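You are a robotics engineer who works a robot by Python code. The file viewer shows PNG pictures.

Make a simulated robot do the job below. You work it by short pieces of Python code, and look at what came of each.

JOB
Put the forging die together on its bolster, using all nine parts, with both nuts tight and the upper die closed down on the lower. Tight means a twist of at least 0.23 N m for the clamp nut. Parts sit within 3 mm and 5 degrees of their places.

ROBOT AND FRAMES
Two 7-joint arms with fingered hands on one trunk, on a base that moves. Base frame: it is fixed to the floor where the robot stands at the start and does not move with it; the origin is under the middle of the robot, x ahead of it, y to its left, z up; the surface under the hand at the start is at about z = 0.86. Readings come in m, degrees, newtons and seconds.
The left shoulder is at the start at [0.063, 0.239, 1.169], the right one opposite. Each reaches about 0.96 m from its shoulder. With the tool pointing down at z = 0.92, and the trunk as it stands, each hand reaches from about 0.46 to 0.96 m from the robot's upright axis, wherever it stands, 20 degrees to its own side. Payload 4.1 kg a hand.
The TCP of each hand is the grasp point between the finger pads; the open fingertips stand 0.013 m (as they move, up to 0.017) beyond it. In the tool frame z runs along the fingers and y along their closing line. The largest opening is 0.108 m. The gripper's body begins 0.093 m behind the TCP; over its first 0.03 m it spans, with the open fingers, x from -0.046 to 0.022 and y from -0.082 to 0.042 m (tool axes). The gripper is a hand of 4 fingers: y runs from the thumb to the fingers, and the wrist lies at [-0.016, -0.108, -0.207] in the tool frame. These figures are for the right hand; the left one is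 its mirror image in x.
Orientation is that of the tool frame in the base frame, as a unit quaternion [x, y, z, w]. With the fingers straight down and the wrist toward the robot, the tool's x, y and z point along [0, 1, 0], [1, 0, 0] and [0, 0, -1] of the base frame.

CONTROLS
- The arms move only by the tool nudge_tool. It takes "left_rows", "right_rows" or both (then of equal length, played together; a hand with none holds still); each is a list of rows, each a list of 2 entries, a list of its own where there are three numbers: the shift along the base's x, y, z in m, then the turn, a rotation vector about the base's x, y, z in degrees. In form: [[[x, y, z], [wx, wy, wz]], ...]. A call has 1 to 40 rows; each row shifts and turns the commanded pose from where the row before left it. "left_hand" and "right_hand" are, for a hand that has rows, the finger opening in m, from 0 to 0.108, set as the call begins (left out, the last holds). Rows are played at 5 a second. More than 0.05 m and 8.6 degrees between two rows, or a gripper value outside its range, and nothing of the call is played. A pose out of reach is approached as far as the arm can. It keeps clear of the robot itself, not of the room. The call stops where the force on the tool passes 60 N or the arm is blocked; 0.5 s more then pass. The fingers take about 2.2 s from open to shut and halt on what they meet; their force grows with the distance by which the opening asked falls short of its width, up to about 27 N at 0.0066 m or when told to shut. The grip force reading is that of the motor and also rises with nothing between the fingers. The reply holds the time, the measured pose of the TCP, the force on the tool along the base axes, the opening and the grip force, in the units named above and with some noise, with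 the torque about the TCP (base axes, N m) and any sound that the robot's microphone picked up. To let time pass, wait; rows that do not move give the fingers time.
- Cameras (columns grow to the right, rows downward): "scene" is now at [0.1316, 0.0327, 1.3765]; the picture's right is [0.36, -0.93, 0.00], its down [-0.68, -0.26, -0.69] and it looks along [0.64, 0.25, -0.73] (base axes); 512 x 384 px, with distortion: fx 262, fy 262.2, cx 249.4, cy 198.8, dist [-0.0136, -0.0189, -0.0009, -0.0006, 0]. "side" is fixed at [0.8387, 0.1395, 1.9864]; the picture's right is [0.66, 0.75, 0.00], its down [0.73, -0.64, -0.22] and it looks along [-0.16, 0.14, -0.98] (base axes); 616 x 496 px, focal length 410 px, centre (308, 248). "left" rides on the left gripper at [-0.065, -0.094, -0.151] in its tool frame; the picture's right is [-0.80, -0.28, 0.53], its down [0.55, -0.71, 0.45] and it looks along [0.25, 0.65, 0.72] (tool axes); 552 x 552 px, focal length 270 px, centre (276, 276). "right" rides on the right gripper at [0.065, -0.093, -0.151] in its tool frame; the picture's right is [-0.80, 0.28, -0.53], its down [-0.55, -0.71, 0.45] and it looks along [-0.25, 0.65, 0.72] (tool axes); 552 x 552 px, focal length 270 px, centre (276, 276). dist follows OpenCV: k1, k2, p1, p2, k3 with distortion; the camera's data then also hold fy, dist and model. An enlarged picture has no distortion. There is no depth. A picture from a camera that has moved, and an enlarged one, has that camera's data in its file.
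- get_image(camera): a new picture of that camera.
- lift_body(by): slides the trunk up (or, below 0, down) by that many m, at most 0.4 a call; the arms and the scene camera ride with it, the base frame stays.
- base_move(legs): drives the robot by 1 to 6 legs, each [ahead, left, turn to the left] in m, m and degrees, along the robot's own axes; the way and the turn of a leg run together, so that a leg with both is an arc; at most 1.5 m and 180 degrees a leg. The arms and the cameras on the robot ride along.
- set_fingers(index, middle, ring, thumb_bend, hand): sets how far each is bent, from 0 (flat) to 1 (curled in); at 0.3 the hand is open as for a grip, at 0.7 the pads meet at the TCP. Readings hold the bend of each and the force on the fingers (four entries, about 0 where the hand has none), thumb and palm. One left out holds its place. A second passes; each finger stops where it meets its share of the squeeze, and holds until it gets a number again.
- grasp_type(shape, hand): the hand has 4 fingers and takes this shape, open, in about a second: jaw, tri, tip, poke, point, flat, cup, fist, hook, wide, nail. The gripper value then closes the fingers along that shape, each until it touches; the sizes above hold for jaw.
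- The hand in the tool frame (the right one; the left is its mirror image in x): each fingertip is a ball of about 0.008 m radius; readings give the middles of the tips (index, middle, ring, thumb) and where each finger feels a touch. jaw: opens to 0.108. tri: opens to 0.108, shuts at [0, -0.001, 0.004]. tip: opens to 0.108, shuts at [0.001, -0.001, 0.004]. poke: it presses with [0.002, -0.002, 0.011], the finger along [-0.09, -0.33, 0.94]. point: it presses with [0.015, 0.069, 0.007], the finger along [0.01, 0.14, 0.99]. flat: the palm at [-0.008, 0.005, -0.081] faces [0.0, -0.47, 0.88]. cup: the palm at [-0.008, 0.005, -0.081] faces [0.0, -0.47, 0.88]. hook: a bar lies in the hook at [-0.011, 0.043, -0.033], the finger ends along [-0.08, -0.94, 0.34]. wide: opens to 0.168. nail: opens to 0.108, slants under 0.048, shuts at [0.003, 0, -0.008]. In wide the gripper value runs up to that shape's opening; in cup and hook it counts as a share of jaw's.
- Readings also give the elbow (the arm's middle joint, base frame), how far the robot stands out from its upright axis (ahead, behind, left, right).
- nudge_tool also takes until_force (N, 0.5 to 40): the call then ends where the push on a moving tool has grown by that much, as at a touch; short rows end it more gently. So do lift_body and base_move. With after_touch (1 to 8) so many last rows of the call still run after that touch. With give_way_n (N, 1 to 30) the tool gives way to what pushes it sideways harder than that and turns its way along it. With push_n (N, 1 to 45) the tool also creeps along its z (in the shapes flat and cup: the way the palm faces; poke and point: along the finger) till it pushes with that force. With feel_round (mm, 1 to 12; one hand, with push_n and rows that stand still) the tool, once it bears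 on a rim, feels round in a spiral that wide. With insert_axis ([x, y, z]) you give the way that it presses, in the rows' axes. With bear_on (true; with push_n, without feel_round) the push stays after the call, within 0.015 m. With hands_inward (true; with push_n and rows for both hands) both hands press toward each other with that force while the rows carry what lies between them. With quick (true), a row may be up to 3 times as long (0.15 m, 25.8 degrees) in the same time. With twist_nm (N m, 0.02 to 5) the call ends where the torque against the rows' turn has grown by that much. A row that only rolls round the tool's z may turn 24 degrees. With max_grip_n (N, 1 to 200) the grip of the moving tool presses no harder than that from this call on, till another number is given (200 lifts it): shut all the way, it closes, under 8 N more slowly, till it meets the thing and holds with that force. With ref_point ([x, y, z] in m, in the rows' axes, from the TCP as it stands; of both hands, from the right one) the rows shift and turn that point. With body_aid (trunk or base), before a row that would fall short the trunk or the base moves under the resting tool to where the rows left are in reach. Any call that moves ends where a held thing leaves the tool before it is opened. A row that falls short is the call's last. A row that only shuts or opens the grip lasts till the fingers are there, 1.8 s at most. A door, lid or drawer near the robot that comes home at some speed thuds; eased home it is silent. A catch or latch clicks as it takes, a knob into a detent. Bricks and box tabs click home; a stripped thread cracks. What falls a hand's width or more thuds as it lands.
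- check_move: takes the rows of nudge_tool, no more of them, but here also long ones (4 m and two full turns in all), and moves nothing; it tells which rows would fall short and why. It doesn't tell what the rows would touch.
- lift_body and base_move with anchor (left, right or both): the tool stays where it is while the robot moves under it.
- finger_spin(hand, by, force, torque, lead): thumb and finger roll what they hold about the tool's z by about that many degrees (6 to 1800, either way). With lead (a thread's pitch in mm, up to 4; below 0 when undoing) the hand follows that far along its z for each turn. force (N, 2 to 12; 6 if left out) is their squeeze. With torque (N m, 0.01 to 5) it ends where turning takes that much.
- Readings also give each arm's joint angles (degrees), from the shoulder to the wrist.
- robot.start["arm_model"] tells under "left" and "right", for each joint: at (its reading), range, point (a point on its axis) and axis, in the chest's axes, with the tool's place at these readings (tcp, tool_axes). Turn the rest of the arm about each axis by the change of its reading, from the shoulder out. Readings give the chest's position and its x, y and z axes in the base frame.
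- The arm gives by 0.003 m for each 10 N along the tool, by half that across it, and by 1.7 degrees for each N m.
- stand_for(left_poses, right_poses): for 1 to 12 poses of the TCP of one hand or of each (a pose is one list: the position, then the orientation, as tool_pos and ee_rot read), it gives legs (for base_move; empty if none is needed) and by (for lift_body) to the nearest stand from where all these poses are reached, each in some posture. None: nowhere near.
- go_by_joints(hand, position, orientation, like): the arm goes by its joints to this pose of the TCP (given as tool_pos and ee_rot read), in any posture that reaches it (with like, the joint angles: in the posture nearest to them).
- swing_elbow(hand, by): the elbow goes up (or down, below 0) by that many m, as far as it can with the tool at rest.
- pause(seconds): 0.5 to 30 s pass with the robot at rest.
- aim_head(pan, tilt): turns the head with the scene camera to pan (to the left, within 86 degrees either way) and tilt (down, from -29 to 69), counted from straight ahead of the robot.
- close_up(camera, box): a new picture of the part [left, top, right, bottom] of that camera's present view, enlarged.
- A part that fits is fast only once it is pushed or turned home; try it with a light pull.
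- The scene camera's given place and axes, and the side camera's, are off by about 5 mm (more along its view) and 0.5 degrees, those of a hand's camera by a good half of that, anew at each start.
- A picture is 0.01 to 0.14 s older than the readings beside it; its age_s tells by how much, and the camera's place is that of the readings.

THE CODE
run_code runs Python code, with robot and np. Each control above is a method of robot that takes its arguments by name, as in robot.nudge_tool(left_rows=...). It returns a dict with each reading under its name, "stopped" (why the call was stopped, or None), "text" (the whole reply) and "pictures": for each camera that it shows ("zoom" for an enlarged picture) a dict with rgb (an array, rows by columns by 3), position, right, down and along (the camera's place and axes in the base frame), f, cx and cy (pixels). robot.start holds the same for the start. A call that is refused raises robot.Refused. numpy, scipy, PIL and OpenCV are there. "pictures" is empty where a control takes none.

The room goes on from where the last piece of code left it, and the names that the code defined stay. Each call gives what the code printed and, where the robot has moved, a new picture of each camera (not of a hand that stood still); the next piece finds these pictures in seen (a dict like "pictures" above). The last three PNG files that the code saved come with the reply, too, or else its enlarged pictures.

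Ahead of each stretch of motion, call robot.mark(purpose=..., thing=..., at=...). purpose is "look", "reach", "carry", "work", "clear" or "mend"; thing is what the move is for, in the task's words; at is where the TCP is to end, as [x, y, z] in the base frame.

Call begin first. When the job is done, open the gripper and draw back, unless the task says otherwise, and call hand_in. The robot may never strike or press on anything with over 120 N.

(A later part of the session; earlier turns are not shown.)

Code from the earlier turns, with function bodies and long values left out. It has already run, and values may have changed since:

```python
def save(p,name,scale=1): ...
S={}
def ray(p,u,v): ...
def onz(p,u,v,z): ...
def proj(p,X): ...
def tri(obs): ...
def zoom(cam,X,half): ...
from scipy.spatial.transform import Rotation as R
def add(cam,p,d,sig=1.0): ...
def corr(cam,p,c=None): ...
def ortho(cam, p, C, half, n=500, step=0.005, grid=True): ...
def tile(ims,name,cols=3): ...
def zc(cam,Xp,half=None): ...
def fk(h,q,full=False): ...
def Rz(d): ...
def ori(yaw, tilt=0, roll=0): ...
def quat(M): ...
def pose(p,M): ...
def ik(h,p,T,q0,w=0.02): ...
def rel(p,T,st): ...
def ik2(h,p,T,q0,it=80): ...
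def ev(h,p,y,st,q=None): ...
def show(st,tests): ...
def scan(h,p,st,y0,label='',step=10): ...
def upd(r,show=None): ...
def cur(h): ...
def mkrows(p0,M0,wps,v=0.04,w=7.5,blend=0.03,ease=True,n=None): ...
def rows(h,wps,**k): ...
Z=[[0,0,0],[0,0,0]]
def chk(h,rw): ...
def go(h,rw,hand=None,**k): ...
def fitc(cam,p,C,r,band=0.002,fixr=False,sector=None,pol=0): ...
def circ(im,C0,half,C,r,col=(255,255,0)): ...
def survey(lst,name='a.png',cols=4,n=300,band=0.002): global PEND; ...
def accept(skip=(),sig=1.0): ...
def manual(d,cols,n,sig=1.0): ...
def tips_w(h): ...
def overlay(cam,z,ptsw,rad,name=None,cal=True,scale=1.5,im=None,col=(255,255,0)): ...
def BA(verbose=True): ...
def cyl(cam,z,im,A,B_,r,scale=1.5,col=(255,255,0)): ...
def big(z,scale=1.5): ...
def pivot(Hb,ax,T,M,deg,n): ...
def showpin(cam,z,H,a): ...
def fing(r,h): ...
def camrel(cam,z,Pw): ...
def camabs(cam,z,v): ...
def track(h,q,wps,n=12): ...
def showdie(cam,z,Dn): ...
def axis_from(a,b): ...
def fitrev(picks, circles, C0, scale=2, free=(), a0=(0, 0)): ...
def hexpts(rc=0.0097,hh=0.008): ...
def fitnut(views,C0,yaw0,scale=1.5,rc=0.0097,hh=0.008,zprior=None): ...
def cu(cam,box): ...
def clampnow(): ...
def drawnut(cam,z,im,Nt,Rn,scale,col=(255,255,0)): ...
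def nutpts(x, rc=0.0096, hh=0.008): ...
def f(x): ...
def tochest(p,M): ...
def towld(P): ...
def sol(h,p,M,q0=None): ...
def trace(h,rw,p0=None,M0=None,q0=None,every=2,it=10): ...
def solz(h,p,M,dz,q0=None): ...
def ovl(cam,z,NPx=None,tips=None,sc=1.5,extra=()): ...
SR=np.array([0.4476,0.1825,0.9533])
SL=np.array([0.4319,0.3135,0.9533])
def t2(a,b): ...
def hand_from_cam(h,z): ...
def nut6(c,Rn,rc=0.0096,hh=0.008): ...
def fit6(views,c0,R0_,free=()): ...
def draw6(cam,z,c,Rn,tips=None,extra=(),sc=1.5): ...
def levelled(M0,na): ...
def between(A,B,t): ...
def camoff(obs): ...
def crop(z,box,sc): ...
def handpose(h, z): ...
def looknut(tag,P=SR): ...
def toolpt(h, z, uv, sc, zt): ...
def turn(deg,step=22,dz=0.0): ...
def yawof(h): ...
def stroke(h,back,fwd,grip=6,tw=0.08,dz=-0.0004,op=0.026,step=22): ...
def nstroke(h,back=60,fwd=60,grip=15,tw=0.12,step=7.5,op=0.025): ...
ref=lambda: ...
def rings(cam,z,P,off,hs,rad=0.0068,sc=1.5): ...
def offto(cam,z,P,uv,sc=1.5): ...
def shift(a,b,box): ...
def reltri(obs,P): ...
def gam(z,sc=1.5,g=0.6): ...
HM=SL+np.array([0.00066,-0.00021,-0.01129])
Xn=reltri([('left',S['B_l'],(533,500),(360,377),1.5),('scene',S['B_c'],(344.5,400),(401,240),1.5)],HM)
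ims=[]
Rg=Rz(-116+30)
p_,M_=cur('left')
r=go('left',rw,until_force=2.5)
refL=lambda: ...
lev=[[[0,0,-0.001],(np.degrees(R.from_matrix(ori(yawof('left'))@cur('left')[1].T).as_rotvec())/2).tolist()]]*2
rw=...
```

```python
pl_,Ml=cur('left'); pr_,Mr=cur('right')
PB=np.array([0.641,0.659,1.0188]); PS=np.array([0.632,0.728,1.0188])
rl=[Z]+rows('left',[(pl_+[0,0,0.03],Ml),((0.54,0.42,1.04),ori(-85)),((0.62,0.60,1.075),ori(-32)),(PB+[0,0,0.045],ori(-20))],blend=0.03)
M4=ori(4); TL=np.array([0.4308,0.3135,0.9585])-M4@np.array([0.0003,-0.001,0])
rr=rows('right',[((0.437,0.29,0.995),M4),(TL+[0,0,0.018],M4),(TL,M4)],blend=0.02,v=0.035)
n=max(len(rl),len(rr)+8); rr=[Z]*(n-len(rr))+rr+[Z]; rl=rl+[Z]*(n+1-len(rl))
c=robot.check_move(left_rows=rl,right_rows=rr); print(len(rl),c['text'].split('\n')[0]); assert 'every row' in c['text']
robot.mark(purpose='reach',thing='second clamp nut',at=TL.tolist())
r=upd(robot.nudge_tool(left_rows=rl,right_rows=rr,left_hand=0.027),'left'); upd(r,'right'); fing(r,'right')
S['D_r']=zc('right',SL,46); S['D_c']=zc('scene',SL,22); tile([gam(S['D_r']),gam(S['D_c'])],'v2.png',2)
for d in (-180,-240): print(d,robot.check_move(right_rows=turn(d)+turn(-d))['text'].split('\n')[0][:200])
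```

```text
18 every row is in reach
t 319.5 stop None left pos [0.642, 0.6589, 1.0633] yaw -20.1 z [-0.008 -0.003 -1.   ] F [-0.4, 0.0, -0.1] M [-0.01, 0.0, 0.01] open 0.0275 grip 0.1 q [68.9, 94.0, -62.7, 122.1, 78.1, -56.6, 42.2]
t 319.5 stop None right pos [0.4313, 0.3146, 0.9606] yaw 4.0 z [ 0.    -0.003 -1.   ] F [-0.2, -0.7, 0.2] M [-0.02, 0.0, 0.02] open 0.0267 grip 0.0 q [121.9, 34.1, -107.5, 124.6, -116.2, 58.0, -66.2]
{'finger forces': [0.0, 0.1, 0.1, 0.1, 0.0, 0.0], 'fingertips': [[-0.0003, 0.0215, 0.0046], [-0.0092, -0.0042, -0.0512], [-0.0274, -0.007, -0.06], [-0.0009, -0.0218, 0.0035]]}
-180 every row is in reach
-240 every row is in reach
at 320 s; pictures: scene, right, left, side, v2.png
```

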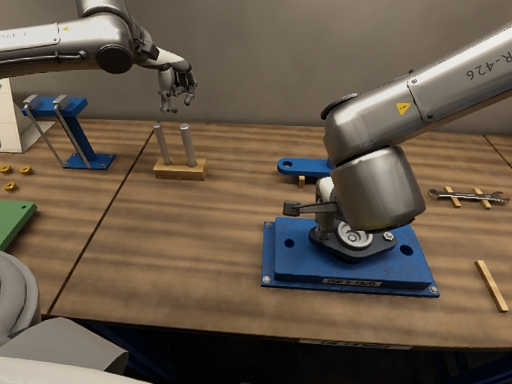

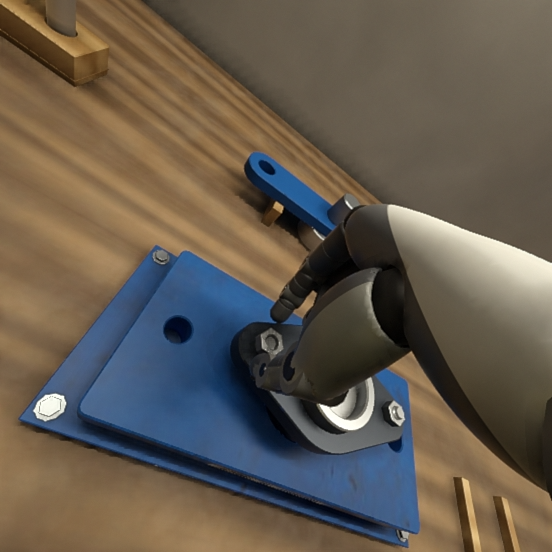

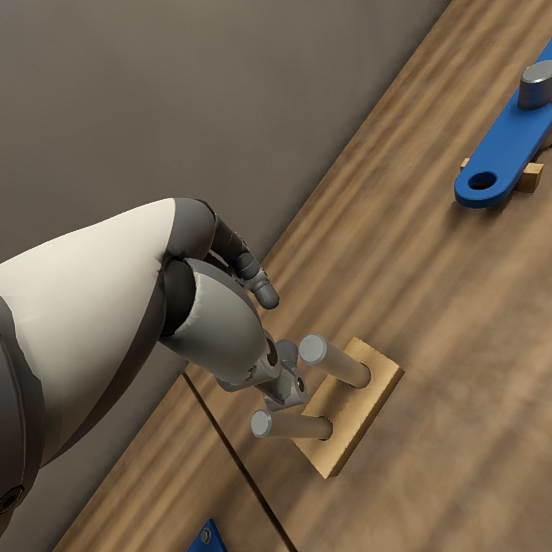

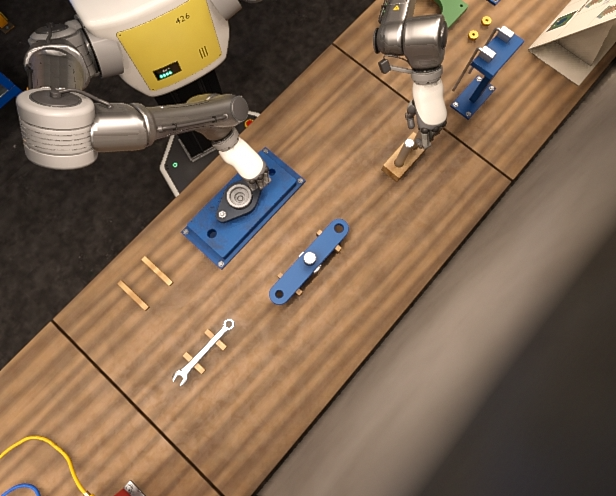

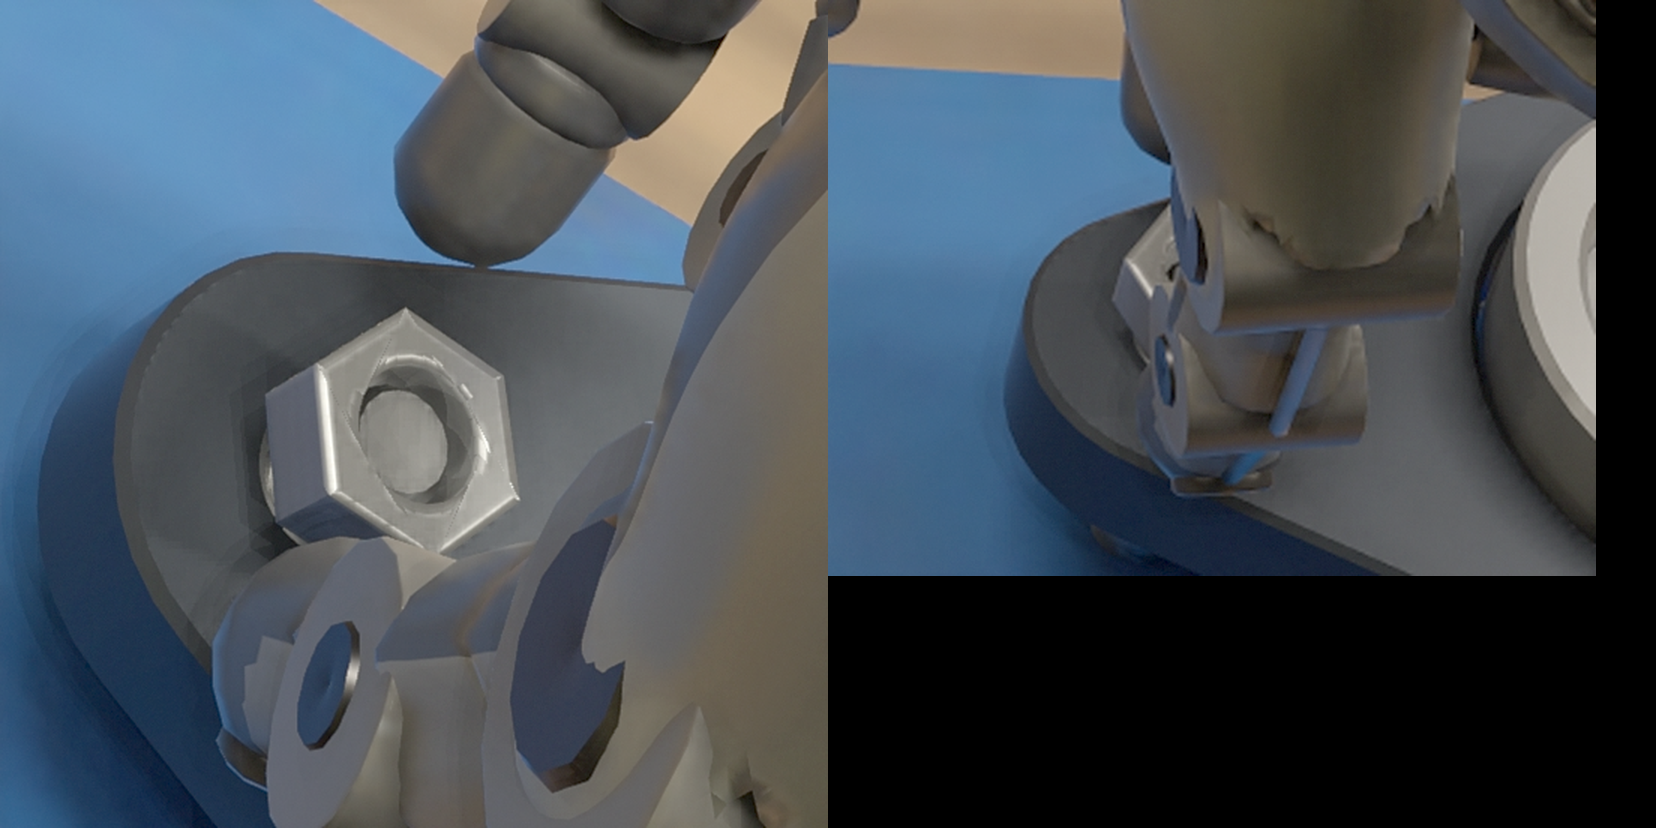

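```python
h='right'
p,M=handpose('right',S['D_r']); t=toolpt('right',S['D_r'],(404,440),1.5,p[2]-0.954); print(p,t)
d=M@np.array([t[0]-0.0002,t[1]+0.0006,0]); print(d)
robot.mark(purpose='work',thing='second clamp nut',at=[0.4312,0.3135,0.9555])
r=go(h,[[[d[0],d[1],-0.002],[0,0,0]]]+[[[0,0,-0.001],[0,0,0]]]*7+[[[0,0,0.0006],[0,0,0]]],until_force=2.0,after_touch=1,hand=0.025); print([l for l in r['text'].split('\n') if 'touch in' in l])
ims=[]
for k in range(3):
    r=stroke(h,0 if k==0 else 240,240,grip=5,dz=0,op=0.025); S['E%d'%k]=zc('right',SL,46); ims.append(gam(S['E%d'%k],1.1))
    if r['stopped']: break
tile(ims,'v2.png',3)
```

```text
[0.4326 0.3144 0.9607] [-0.0026 -0.0012  0.0067]
[-0.0004 -0.0028  0.    ]
t 321.6 stop None right pos [0.4328, 0.312, 0.9546] yaw 4.0 z [ 0.    -0.003 -1.   ] F [-0.9, 0.1, -0.4] M [-0.02, -0.01, -0.03] open 0.025 grip 0.1 q [121.4, 34.0, -108.2, 124.9, -117.4, 57.8, -65.4]
['a touch in row 7; it went on from row 9']
t 322.5 stop None right pos [0.4333, 0.3121, 0.9566] yaw 4.0 z [ 0.004 -0.001 -1.   ] F [0.8, -0.1, 2.9] M [0.02, -0.05, 0.01] open 0.0141 grip 0.6 q [121.5, 34.0, -108.2, 124.9, -117.4, 57.8, -65.3]
{'mean force': [-0.33, -0.03, 1.68], 'finger forces': [4.0, 0.1, 0.0, 0.0, 0.7, 0.0], 'fingertips': [[0.0005, 0.0125, 0.0044], [-0.0092, -0.0042, -0.0512], [-0.0274, -0.007, -0.06], [-0.001, -0.0187, 0.0037]], 'touch': [[0.0035, 0.0131, 0.0117], None, None, [-0.0012, -0.0117, 0.0029]]}
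t 325.4 stop None right pos [0.4302, 0.3131, 0.9563] yaw 124.0 z [-0.008 -0.    -1.   ] F [-4.7, 3.0, 0.9] M [-0.02, 0.05, 0.04] open 0.0129 grip 5.2 q [106.7, 41.7, -116.9, 100.9, -21.7, 47.8, 80.5]
{'finger forces': [9.7, 0.0, 0.0, 0.1, 2.3, 0.0], 'fingertips': [[0.0005, 0.0125, 0.0044], [-0.0086, -0.004, -0.0616], [-0.0271, -0.0046, -0.0694], [0.0003, -0.0163, 0.0032]], 'touch': [[0.0005, 0.0101, 0.0072], None, None, [0.0005, -0.0085, 0.0037]]}
t 331.3 stop None right pos [0.4321, 0.3113, 0.955] yaw 3.9 z [ 0.001  0.001 -1.   ] F [-0.1, 0.2, 0.2] M [0.02, -0.03, -0.01] open 0.0266 grip 0.0 q [119.9, 34.8, -106.7, 125.3, -118.0, 59.4, -66.1]
t 332.8 stop None right pos [0.4323, 0.3111, 0.9552] yaw 3.9 z [ 0.001  0.001 -1.   ] F [-0.1, -0.5, 0.6] M [0.03, 0.01, 0.07] open 0.0164 grip 5.3 q [119.9, 34.9, -106.7, 125.2, -117.9, 59.4, -66.2]
{'mean force': [0.18, 0.09, 0.48], 'finger forces': [4.1, 0.1, 0.0, 0.0, 4.1, 0.0], 'fingertips': [[0.0018, 0.0135, 0.0048], [-0.0086, -0.0029, -0.056], [-0.0269, -0.0083, -0.0639], [-0.0001, -0.017, 0.0025]], 'touch': [[-0.0008, 0.0069, 0.004], None, None, [0.0012, -0.0108, 0.0041]]}
t 335.7 stop None right pos [0.4286, 0.3112, 0.9545] yaw 124.2 z [-0.011 -0.005 -1.   ] F [-10.0, -1.0, 1.4] M [0.01, 0.09, 0.03] open 0.0152 grip 5.2 q [105.4, 42.2, -115.3, 100.8, -24.0, 48.5, 82.1]
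{'finger forces': [9.9, 0.1, 0.0, 0.0, 2.7, 0.0], 'fingertips': [[0.0017, 0.0142, 0.0051], [-0.0086, -0.0032, -0.061], [-0.0272, -0.0058, -0.0689], [0.0008, -0.0147, 0.0014]], 'touch': [[-0.0001, 0.0114, 0.005], None, None, [-0.0027, -0.0094, 0.0019]]}
t 340.9 stop None right pos [0.4329, 0.3114, 0.9558] yaw 4.3 z [ 0.004 -0.004 -1.   ] F [-0.6, 1.4, 0.6] M [0.01, -0.02, 0.01] open 0.0284 grip 0.0 q [119.2, 35.0, -105.9, 125.3, -118.0, 60.2, -66.8]
t 342.4 stop None right pos [0.4331, 0.3098, 0.9557] yaw 4.1 z [ 0.006 -0.003 -1.   ] F [0.2, -2.9, 0.9] M [0.01, -0.06, 0.01] open 0.0104 grip 5.3 q [119.2, 35.2, -106.0, 125.4, -118.0, 60.2, -66.8]
{'mean force': [0.58, -0.6, 1.47], 'finger forces': [7.2, 0.0, 0.0, 0.1, 5.4, 0.0], 'fingertips': [[0.0008, 0.0122, 0.0045], [-0.0103, -0.0039, -0.0547], [-0.0275, -0.0074, -0.0631], [0.0003, -0.0169, 0.0037]], 'touch': [[0.0026, 0.0104, 0.0067], None, None, [0.0035, -0.0113, 0.0034]]}
t 345.3 stop None right pos [0.4307, 0.3115, 0.9563] yaw 124.1 z [-0.007  0.004 -1.   ] F [-6.6, 1.7, 3.4] M [0.03, 0.1, 0.04] open 0.0082 grip 4.8 q [103.7, 42.6, -113.0, 100.3, -26.4, 49.0, 83.8]
{'finger forces': [11.4, 0.1, 0.1, 0.0, 3.6, 0.1], 'fingertips': [[0.0017, 0.0139, 0.005], [-0.0101, -0.0031, -0.0602], [-0.0264, -0.0062, -0.0692], [0.0001, -0.0153, 0.0026]], 'touch': [[0.0024, 0.013, 0.0079], None, None, [0.0014, -0.0078, 0.0028]]}
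at 345 s; pictures: scene, right, side, v2.png
```

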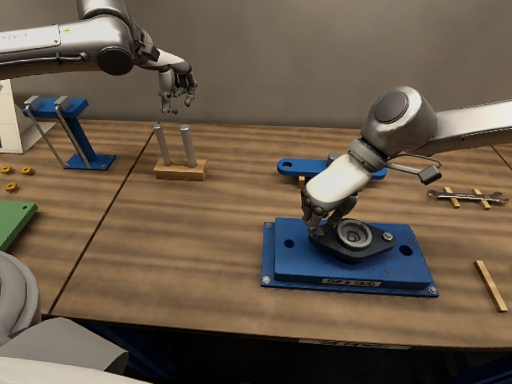

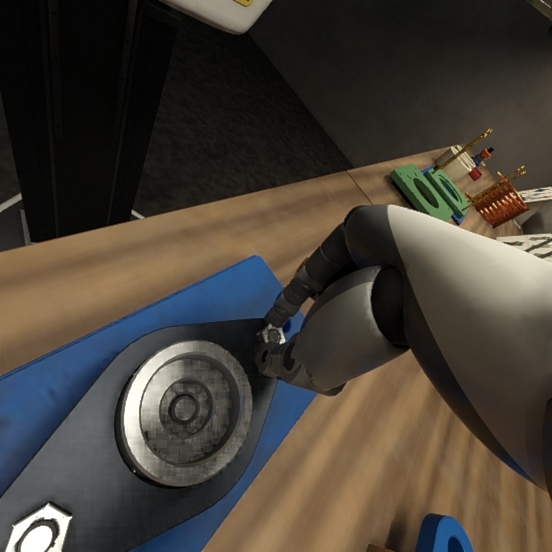

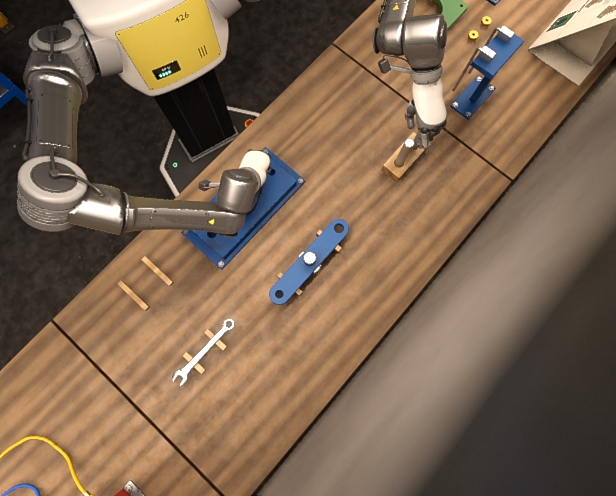

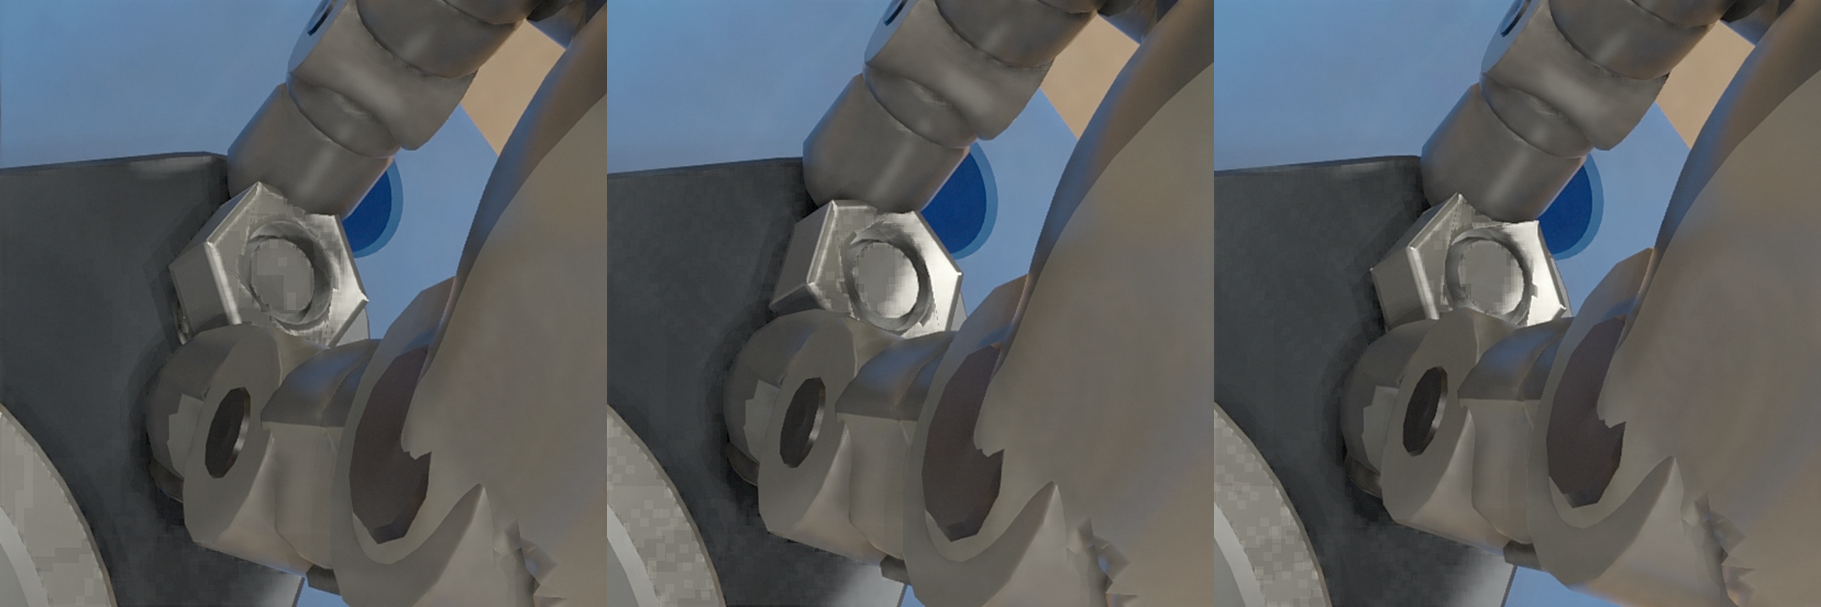

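```python
robot.mark(purpose='work',thing='second clamp nut',at=[0.4308,0.3132,0.956])
r=go(h,[[[-0.002,0.0017,0.0005],[0,0,0]]]+turn(240),hand=0.025)
ims=[]
for k in range(3):
    r=stroke(h,0 if k==0 else 240,240,grip=5,dz=0,op=0.025); S['F%d'%k]=zc('right',SL,46); ims.append(gam(S['F%d'%k],1.1))
    if r['stopped']: break
tile(ims,'v2.png',3)
```

```text
t 348.4 stop None right pos [0.4312, 0.3133, 0.9544] yaw 4.2 z [ 0.002 -0.007 -1.   ] F [-1.0, -0.2, 0.2] M [-0.05, 0.01, -0.02] open 0.0252 grip 0.1 q [118.6, 34.9, -105.1, 125.3, -117.7, 61.0, -67.2]
t 350.4 stop None right pos [0.4316, 0.3129, 0.9542] yaw 4.0 z [ 0.002 -0.004 -1.   ] F [0.4, -2.7, 0.6] M [-0.01, 0.0, 0.04] open 0.0168 grip 4.9 q [118.6, 34.8, -105.1, 125.2, -117.6, 61.1, -67.1]
{'mean force': [-0.23, -0.56, 0.19], 'finger forces': [3.5, 0.0, 0.1, 0.1, 4.5, 0.1], 'fingertips': [[0.0012, 0.0141, 0.0043], [-0.0088, -0.0022, -0.0612], [-0.0272, -0.006, -0.0689], [0.0006, -0.0154, 0.0025]], 'touch': [[0.0004, 0.0098, 0.0038], None, None, [0.001, -0.0089, 0.0028]]}
t 353.3 stop None right pos [0.4311, 0.3129, 0.9549] yaw 124.2 z [ 0.001 -0.002 -1.   ] F [-0.4, -2.3, 0.9] M [-0.03, 0.02, 0.0] open 0.0159 grip 5.2 q [104.0, 42.3, -112.9, 100.5, -26.9, 48.7, 84.5]
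{'finger forces': [3.4, 0.0, 0.0, 0.0, 4.7, 0.0], 'fingertips': [[0.0012, 0.0141, 0.0043], [-0.0088, -0.0022, -0.0612], [-0.0272, -0.006, -0.0689], [0.0006, -0.0154, 0.0025]], 'touch': [[-0.0006, 0.0088, 0.0037], None, None, [0.001, -0.0096, 0.0035]]}
t 357.2 stop None right pos [0.431, 0.3132, 0.9553] yaw 4.2 z [ 0.    -0.003 -1.   ] F [-0.9, 0.0, 0.1] M [-0.03, -0.02, 0.03] open 0.0258 grip 0.1 q [117.8, 35.2, -104.3, 125.1, -117.6, 61.6, -68.0]
t 358.7 stop None right pos [0.4311, 0.3129, 0.9552] yaw 4.1 z [-0.004  0.001 -1.   ] F [0.2, -0.9, 0.2] M [-0.03, 0.0, 0.03] open 0.0141 grip 5.1 q [117.7, 35.3, -104.3, 125.1, -117.6, 61.6, -67.8]
{'mean force': [0.13, 0.02, 0.21], 'finger forces': [4.6, 0.0, 0.0, 0.0, 4.7, 0.0], 'fingertips': [[0.001, 0.0144, 0.0039], [-0.0093, -0.004, -0.0561], [-0.0264, -0.0072, -0.0648], [-0.0002, -0.0156, 0.0031]], 'touch': [[-0.0001, 0.0077, 0.0037], None, None, [0.0016, -0.0091, 0.0042]]}
t 361.7 stop None right pos [0.4312, 0.3128, 0.9551] yaw 123.8 z [ 0.001 -0.002 -1.   ] F [-0.4, -0.5, 1.2] M [-0.02, -0.01, 0.03] open 0.0136 grip 4.5 q [102.4, 42.7, -110.7, 100.1, -29.2, 49.7, 86.5]
{'finger forces': [4.9, 0.0, 0.0, 0.0, 4.4, 0.0], 'fingertips': [[0.001, 0.0144, 0.0039], [-0.0092, -0.0034, -0.0605], [-0.0271, -0.0067, -0.0696], [0.0002, -0.015, 0.0031]], 'touch': [[0.0006, 0.0087, 0.004], None, None, [0.0016, -0.0088, 0.0044]]}
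t 365.6 stop None right pos [0.4312, 0.3133, 0.9544] yaw 4.3 z [ 0.002 -0.004 -1.   ] F [0.4, -0.5, 0.3] M [0.0, 0.0, -0.01] open 0.0246 grip 0.0 q [116.9, 35.6, -103.3, 125.0, -117.4, 62.4, -69.0]
t 366.7 stop None right pos [0.4307, 0.3127, 0.9553] yaw 3.9 z [ 0.  0. -1.] F [0.2, 0.0, 0.0] M [-0.01, 0.06, 0.0] open 0.0131 grip 5.7 q [116.9, 35.8, -103.2, 125.2, -117.4, 62.5, -68.7]
{'mean force': [0.38, -0.38, 1.06], 'finger forces': [4.8, 0.0, 0.0, 0.0, 4.7, 0.0], 'fingertips': [[0.0013, 0.0142, 0.0034], [-0.0094, -0.0046, -0.0527], [-0.0271, -0.0068, -0.0617], [0.0003, -0.0144, 0.0033]], 'touch': [[-0.0001, 0.0084, 0.0056], None, None, [0.001, -0.0098, 0.0046]]}
t 369.6 stop None right pos [0.431, 0.3131, 0.9551] yaw 124.1 z [ 0.001 -0.004 -1.   ] F [-0.7, -0.4, 1.9] M [-0.01, 0.01, 0.0] open 0.0144 grip 4.9 q [101.5, 42.6, -109.6, 99.7, -30.6, 50.3, 87.5]
{'finger forces': [5.0, 0.1, 0.0, 0.1, 4.7, 0.0], 'fingertips': [[0.0013, 0.0142, 0.0034], [-0.0092, -0.0028, -0.0621], [-0.0272, -0.0062, -0.0695], [0.0003, -0.0144, 0.0033]], 'touch': [[0.0005, 0.0091, 0.0064], None, None, [0.0007, -0.009, 0.0054]]}
at 370 s; pictures: scene, right, side, v2.png
```

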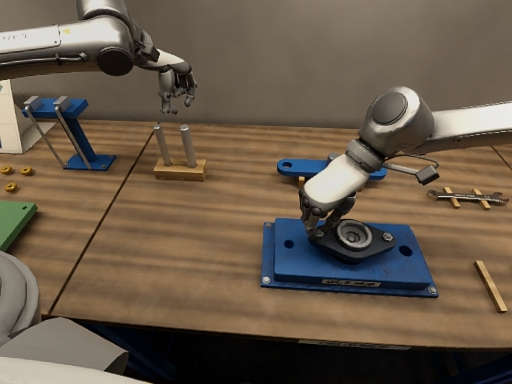

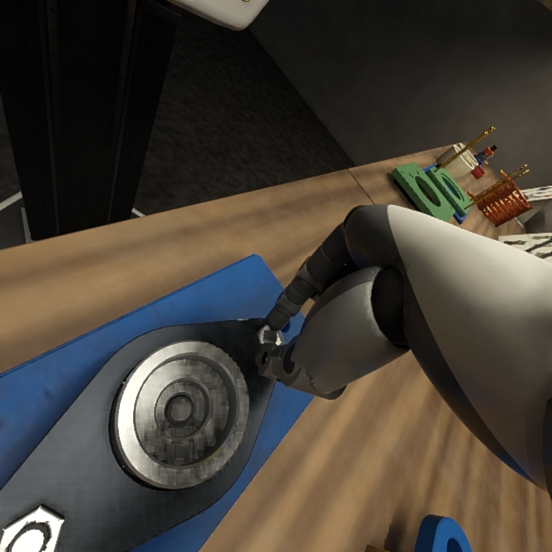

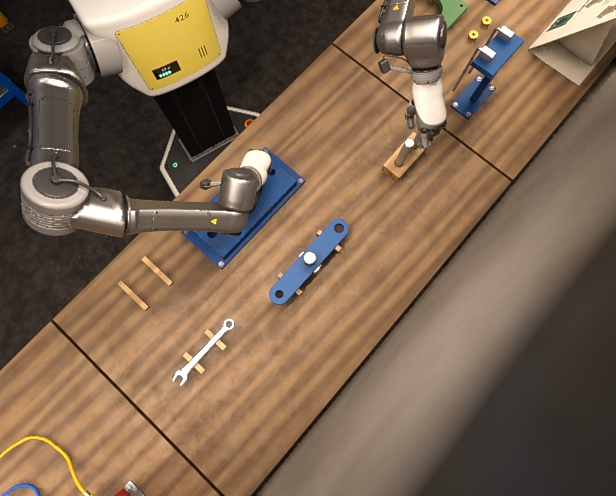

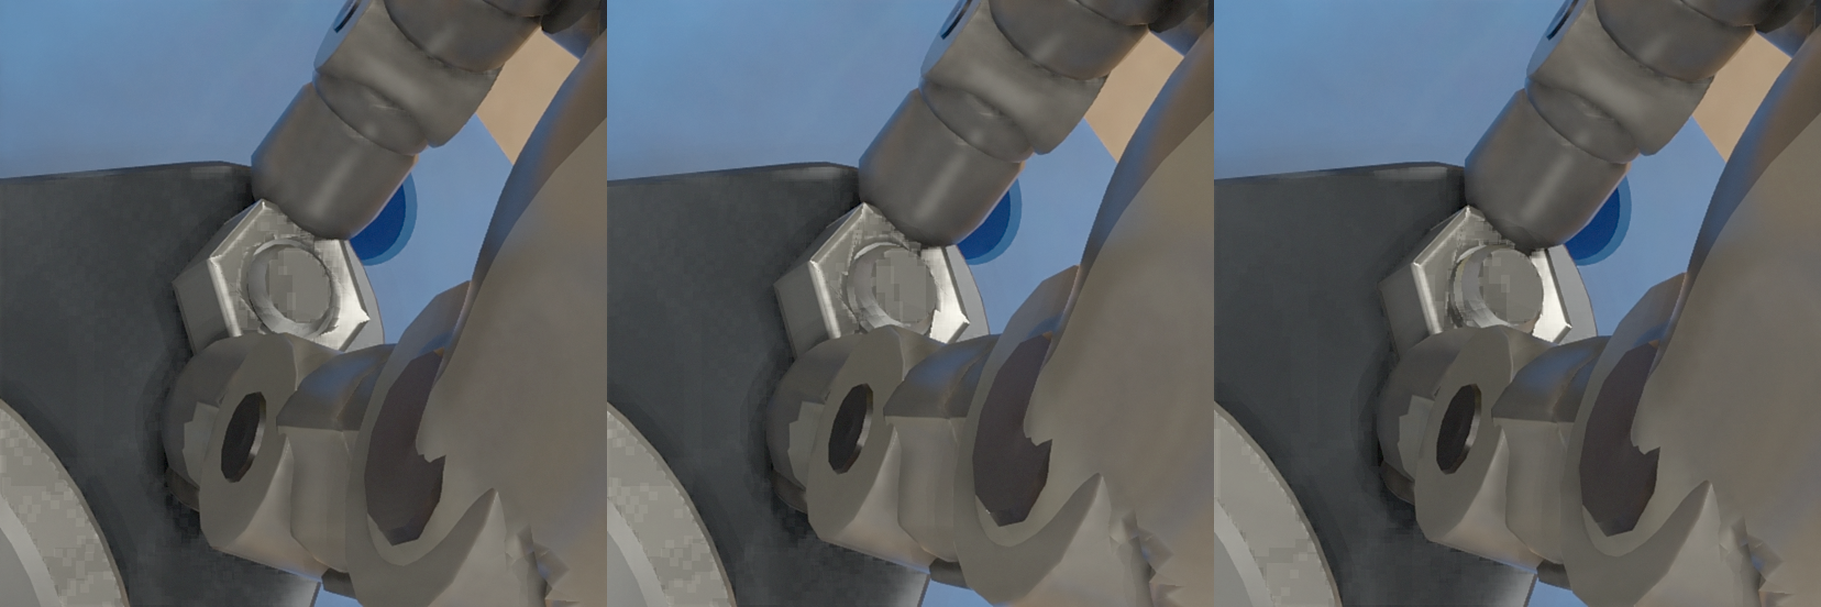

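```python
robot.mark(purpose='work',thing='second clamp nut',at=[0.431,0.313,0.943])
r=go(h,[[[0,0,0.001],[0,0,0]]]+turn(60,dz=0.002),hand=0.03)
r=upd(robot.grasp_type(shape='nail',hand=h),h)
d=cur(h)[1]@np.array([-0.0015,-0.0003,0])
r=go(h,[Z]*6+[[[d[0]/2,d[1]/2,-0.004],[0,0,0]]]*2+[[[0,0,-0.002],[0,0,0]]]+[[[0,0,-0.0012],[0,0,0]]]*6+[[[0,0,0.0004],[0,0,0]]],hand=0.026,until_force=2.5,after_touch=1); print([l for l in r['text'].split('\n') if 'touch in' in l])
r=go(h,[Z,Z,Z],hand=0.0,max_grip_n=200); fing(r,h)
S['G0']=zc('right',SL,46); ims=[gam(S['G0'],1.1)]; log=[]
for k in range(3):
    r=go(h,[[[0,0,0],[0,0,-5]]]*3+[Z],twist_nm=max(0.05,0.36-(log[-1] if log else 0)),ref_point=ref()); fing(r,h); log.append(r['right_moment'][2])
    S['G%d'%(k+1)]=zc('right',SL,46); ims.append(gam(S['G%d'%(k+1)],1.1))
    if r['stopped'] or log[-1]>0.12: break
tile(ims,'v2.png',2)
```

```text
t 370.8 stop None right pos [0.4311, 0.3138, 0.958] yaw -176.2 z [-0.004  0.004 -1.   ] F [-0.6, -0.4, 0.3] M [-0.02, -0.02, 0.01] open 0.0292 grip 0.0 q [103.5, 27.9, -105.7, 84.2, -39.2, 86.5, 46.0]
t 371.7 stop None right pos [0.4314, 0.3137, 0.9581] yaw -176.3 z [-0.001  0.001 -1.   ] F [-0.2, -0.3, -0.2] M [0.03, -0.01, -0.01] open 0.1024 grip 0.1 q [103.7, 27.8, -105.8, 84.1, -39.2, 86.5, 46.2]
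t 376.9 stop stopped in row 16 (right hand): the force on the tool changed by as much as was asked; the commanded pose now lies on the row's line, as far along as the tool got right pos [0.4312, 0.3145, 0.9428] yaw -176.3 z [-0.001  0.001 -1.   ] F [-0.5, -0.4, 0.5] M [0.01, 0.01, 0.0] open 0.0263 grip 0.0 q [102.4, 27.0, -106.3, 83.5, -40.0, 85.6, 45.9]
[]
t 378.8 stop None right pos [0.4314, 0.3144, 0.9443] yaw -176.3 z [-0.001  0.001 -1.   ] F [-1.1, 0.1, 2.9] M [-0.05, 0.0, -0.02] open 0.0111 grip 27.2 q [102.5, 27.0, -106.3, 83.5, -40.0, 85.7, 46.0]
{'mean force': [-0.96, 0.11, 1.45], 'finger forces': [24.0, 0.1, 0.1, 0.0, 22.3, 0.0], 'fingertips': [[0.005, 0.0131, -0.0072], [-0.0088, -0.0039, -0.0618], [-0.0273, -0.0063, -0.0688], [0.001, -0.0131, -0.0087]], 'touch': [[0.0008, 0.0086, -0.0029], None, None, [-0.0008, -0.0078, -0.0037]]}
t 380.1 stop None right pos [0.4316, 0.3144, 0.9442] yaw 169.1 z [-0.005 -0.004 -1.   ] F [-1.6, -1.6, 4.2] M [-0.03, -0.03, -0.01] open 0.0111 grip 26.9 q [101.2, 30.4, -106.4, 85.7, -36.4, 79.1, 56.3]
{'finger forces': [24.2, 0.0, 0.1, 0.0, 23.6, 0.0], 'fingertips': [[0.005, 0.0131, -0.0072], [-0.0097, -0.0015, -0.0629], [-0.0267, -0.0044, -0.071], [0.0016, -0.0138, -0.0093]], 'touch': [[0.0007, 0.0093, -0.0027], None, None, [-0.0007, -0.0075, -0.0026]]}
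t 381.4 stop None right pos [0.4328, 0.3137, 0.9439] yaw 154.0 z [-0.007  0.    -1.   ] F [-0.6, 0.5, 1.8] M [-0.06, -0.01, 0.0] open 0.0102 grip 27.5 q [100.2, 34.4, -106.6, 89.3, -33.7, 71.1, 66.5]
{'finger forces': [23.8, 0.0, 0.0, 0.0, 23.0, 0.0], 'fingertips': [[0.005, 0.0131, -0.0072], [-0.0097, -0.0015, -0.0629], [-0.0267, -0.0044, -0.071], [0.0007, -0.013, -0.0092]], 'touch': [[0.0009, 0.0088, -0.0035], None, None, [-0.0013, -0.0082, -0.0027]]}
t 382.4 stop None right pos [0.4331, 0.3135, 0.9437] yaw 139.0 z [-0.007  0.001 -1.   ] F [-1.1, 0.3, 4.8] M [0.02, 0.05, 0.03] open 0.0109 grip 26.7 q [99.6, 38.5, -107.2, 93.7, -32.1, 61.5, 76.8]
{'finger forces': [25.3, 0.0, 0.0, 0.1, 24.0, 0.0], 'fingertips': [[0.005, 0.0131, -0.0072], [-0.0097, -0.0015, -0.0629], [-0.0267, -0.0044, -0.071], [0.0007, -0.013, -0.0092]], 'touch': [[0.0017, 0.0089, -0.0032], None, None, [-0.0008, -0.0084, -0.0029]]}
at 382 s; pictures: scene, right, side, v2.png
```

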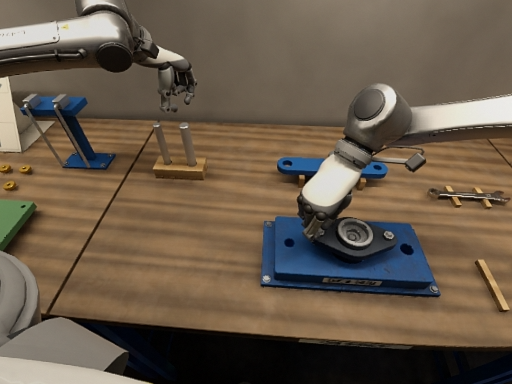

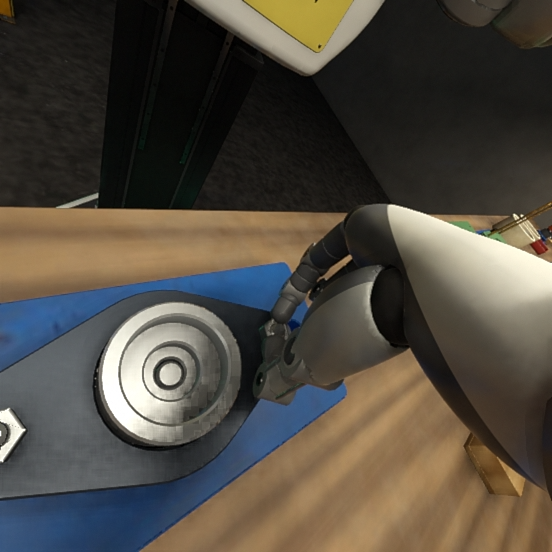

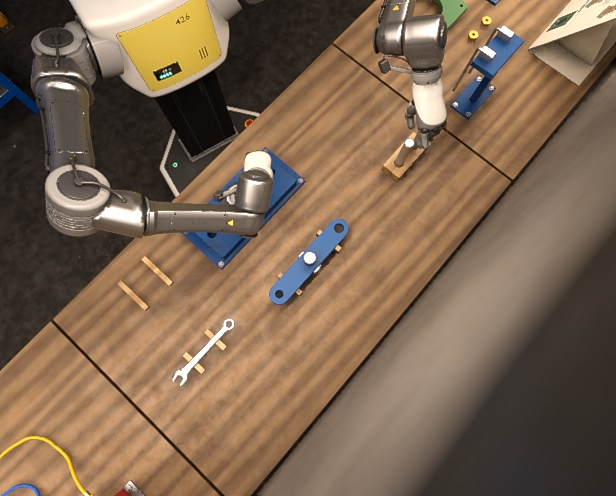

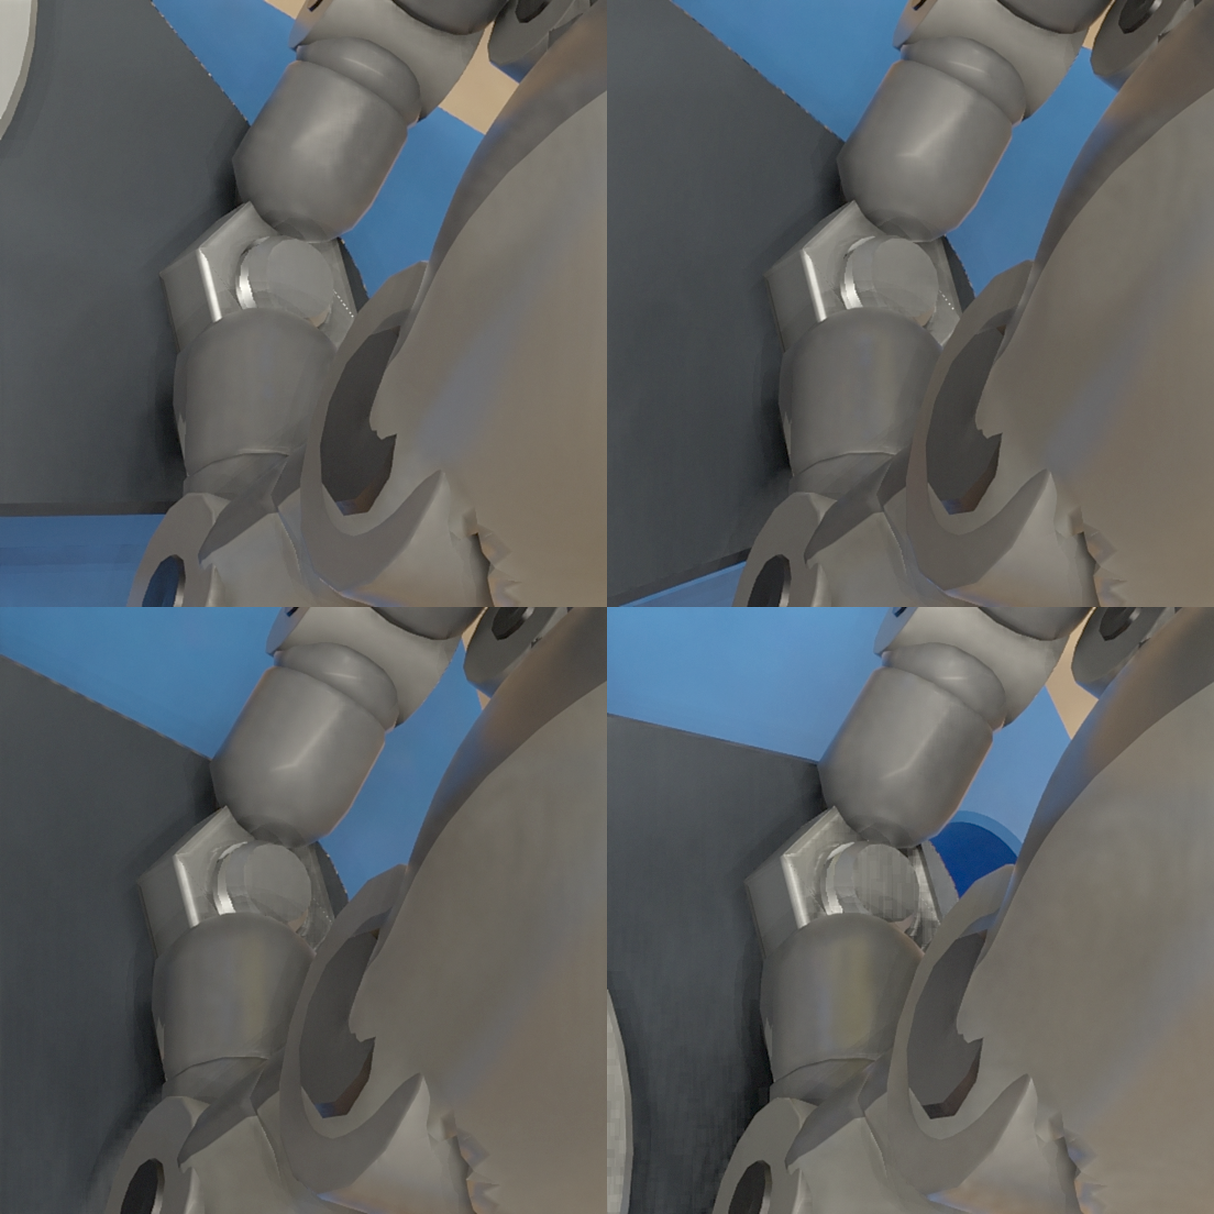

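```python
robot.mark(purpose='work',thing='second clamp nut',at=[0.431,0.313,0.943])
def nstroke2(back=60,fwd=60,tw=0.34,step=6,op=0.024,shift=(0,0,0)):
    rw=[Z]+turn(back,20); rw[0]=[list(shift),[0,0,0]]
    if back: go(h,rw,hand=op,ref_point=ref())
    r=go(h,[Z,Z],hand=0.0,max_grip_n=200)
    n=int(round(fwd/step))
    r=go(h,[[[0,0,0],[0,0,-fwd/n]]]*n+[Z],twist_nm=tw,ref_point=ref()); fing(r,h)
    return r
ims=[]
for k in range(2):
    r=nstroke2(); S['H%d'%k]=zc('right',SL,46); ims.append(gam(S['H%d'%k],1.2))
    if r['stopped'] or abs(r['right_moment'][2])>0.1: break
S['H_c']=zc('scene',SR,16); ims.append(gam(S['H_c'],1.2))
tile(ims,'v2.png',3)
```

```text
t 385.3 stop None right pos [0.43, 0.3147, 0.9423] yaw -160.9 z [-0.004  0.001 -1.   ] F [0.4, 0.0, -0.8] M [0.0, 0.02, 0.04] open 0.0257 grip 0.0 q [103.4, 23.9, -105.2, 82.3, -45.3, 91.5, 35.8]
t 387.0 stop None right pos [0.4302, 0.3146, 0.9427] yaw -161.0 z [-0.003 -0.    -1.   ] F [-1.8, 2.0, 2.9] M [0.0, -0.02, 0.0] open 0.0115 grip 26.8 q [103.4, 23.8, -105.2, 82.2, -45.3, 91.6, 36.0]
t 389.7 stop None right pos [0.433, 0.3149, 0.9433] yaw 138.9 z [-0.003  0.003 -1.   ] F [-1.9, 0.7, 2.2] M [-0.02, -0.01, 0.06] open 0.0109 grip 26.6 q [99.3, 38.5, -106.8, 93.7, -32.5, 61.4, 77.2]
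{'finger forces': [23.3, 0.0, 0.1, 0.0, 23.0, 0.0], 'fingertips': [[0.0022, 0.0126, -0.0084], [-0.0091, -0.0028, -0.0632], [-0.0271, -0.004, -0.0708], [0.0013, -0.0138, -0.0086]], 'touch': [[-0.0005, 0.0086, -0.0024], None, None, [-0.0001, -0.0084, -0.0041]]}
t 391.8 stop None right pos [0.4317, 0.3147, 0.9427] yaw -161.0 z [-0.003  0.007 -1.   ] F [0.0, -0.3, 0.5] M [-0.04, 0.01, 0.02] open 0.024 grip 0.2 q [103.0, 24.0, -104.8, 82.2, -45.7, 91.7, 35.9]
t 393.5 stop None right pos [0.4308, 0.3154, 0.9455] yaw -161.0 z [ 0. -0. -1.] F [-1.8, 1.6, 2.8] M [0.0, -0.01, 0.06] open 0.0113 grip 27.1 q [103.1, 23.8, -104.9, 82.1, -45.7, 91.8, 36.1]
t 396.6 stop None right pos [0.4333, 0.3142, 0.9445] yaw 139.3 z [-0.003  0.003 -1.   ] F [1.2, 0.3, 4.3] M [0.02, 0.0, 0.2] open 0.0113 grip 26.9 q [99.5, 38.5, -106.6, 93.6, -32.5, 61.8, 77.1]
{'finger forces': [23.3, 0.1, 0.0, 0.1, 25.4, 0.0], 'fingertips': [[0.0039, 0.0134, -0.0067], [-0.0093, -0.0029, -0.0631], [-0.0265, -0.0055, -0.0709], [0.0016, -0.0139, -0.0087]], 'touch': [[0.0009, 0.0095, -0.0012], None, None, [0.0053, -0.0093, -0.0025]]}
at 397 s; pictures: scene, side, v2.png
```

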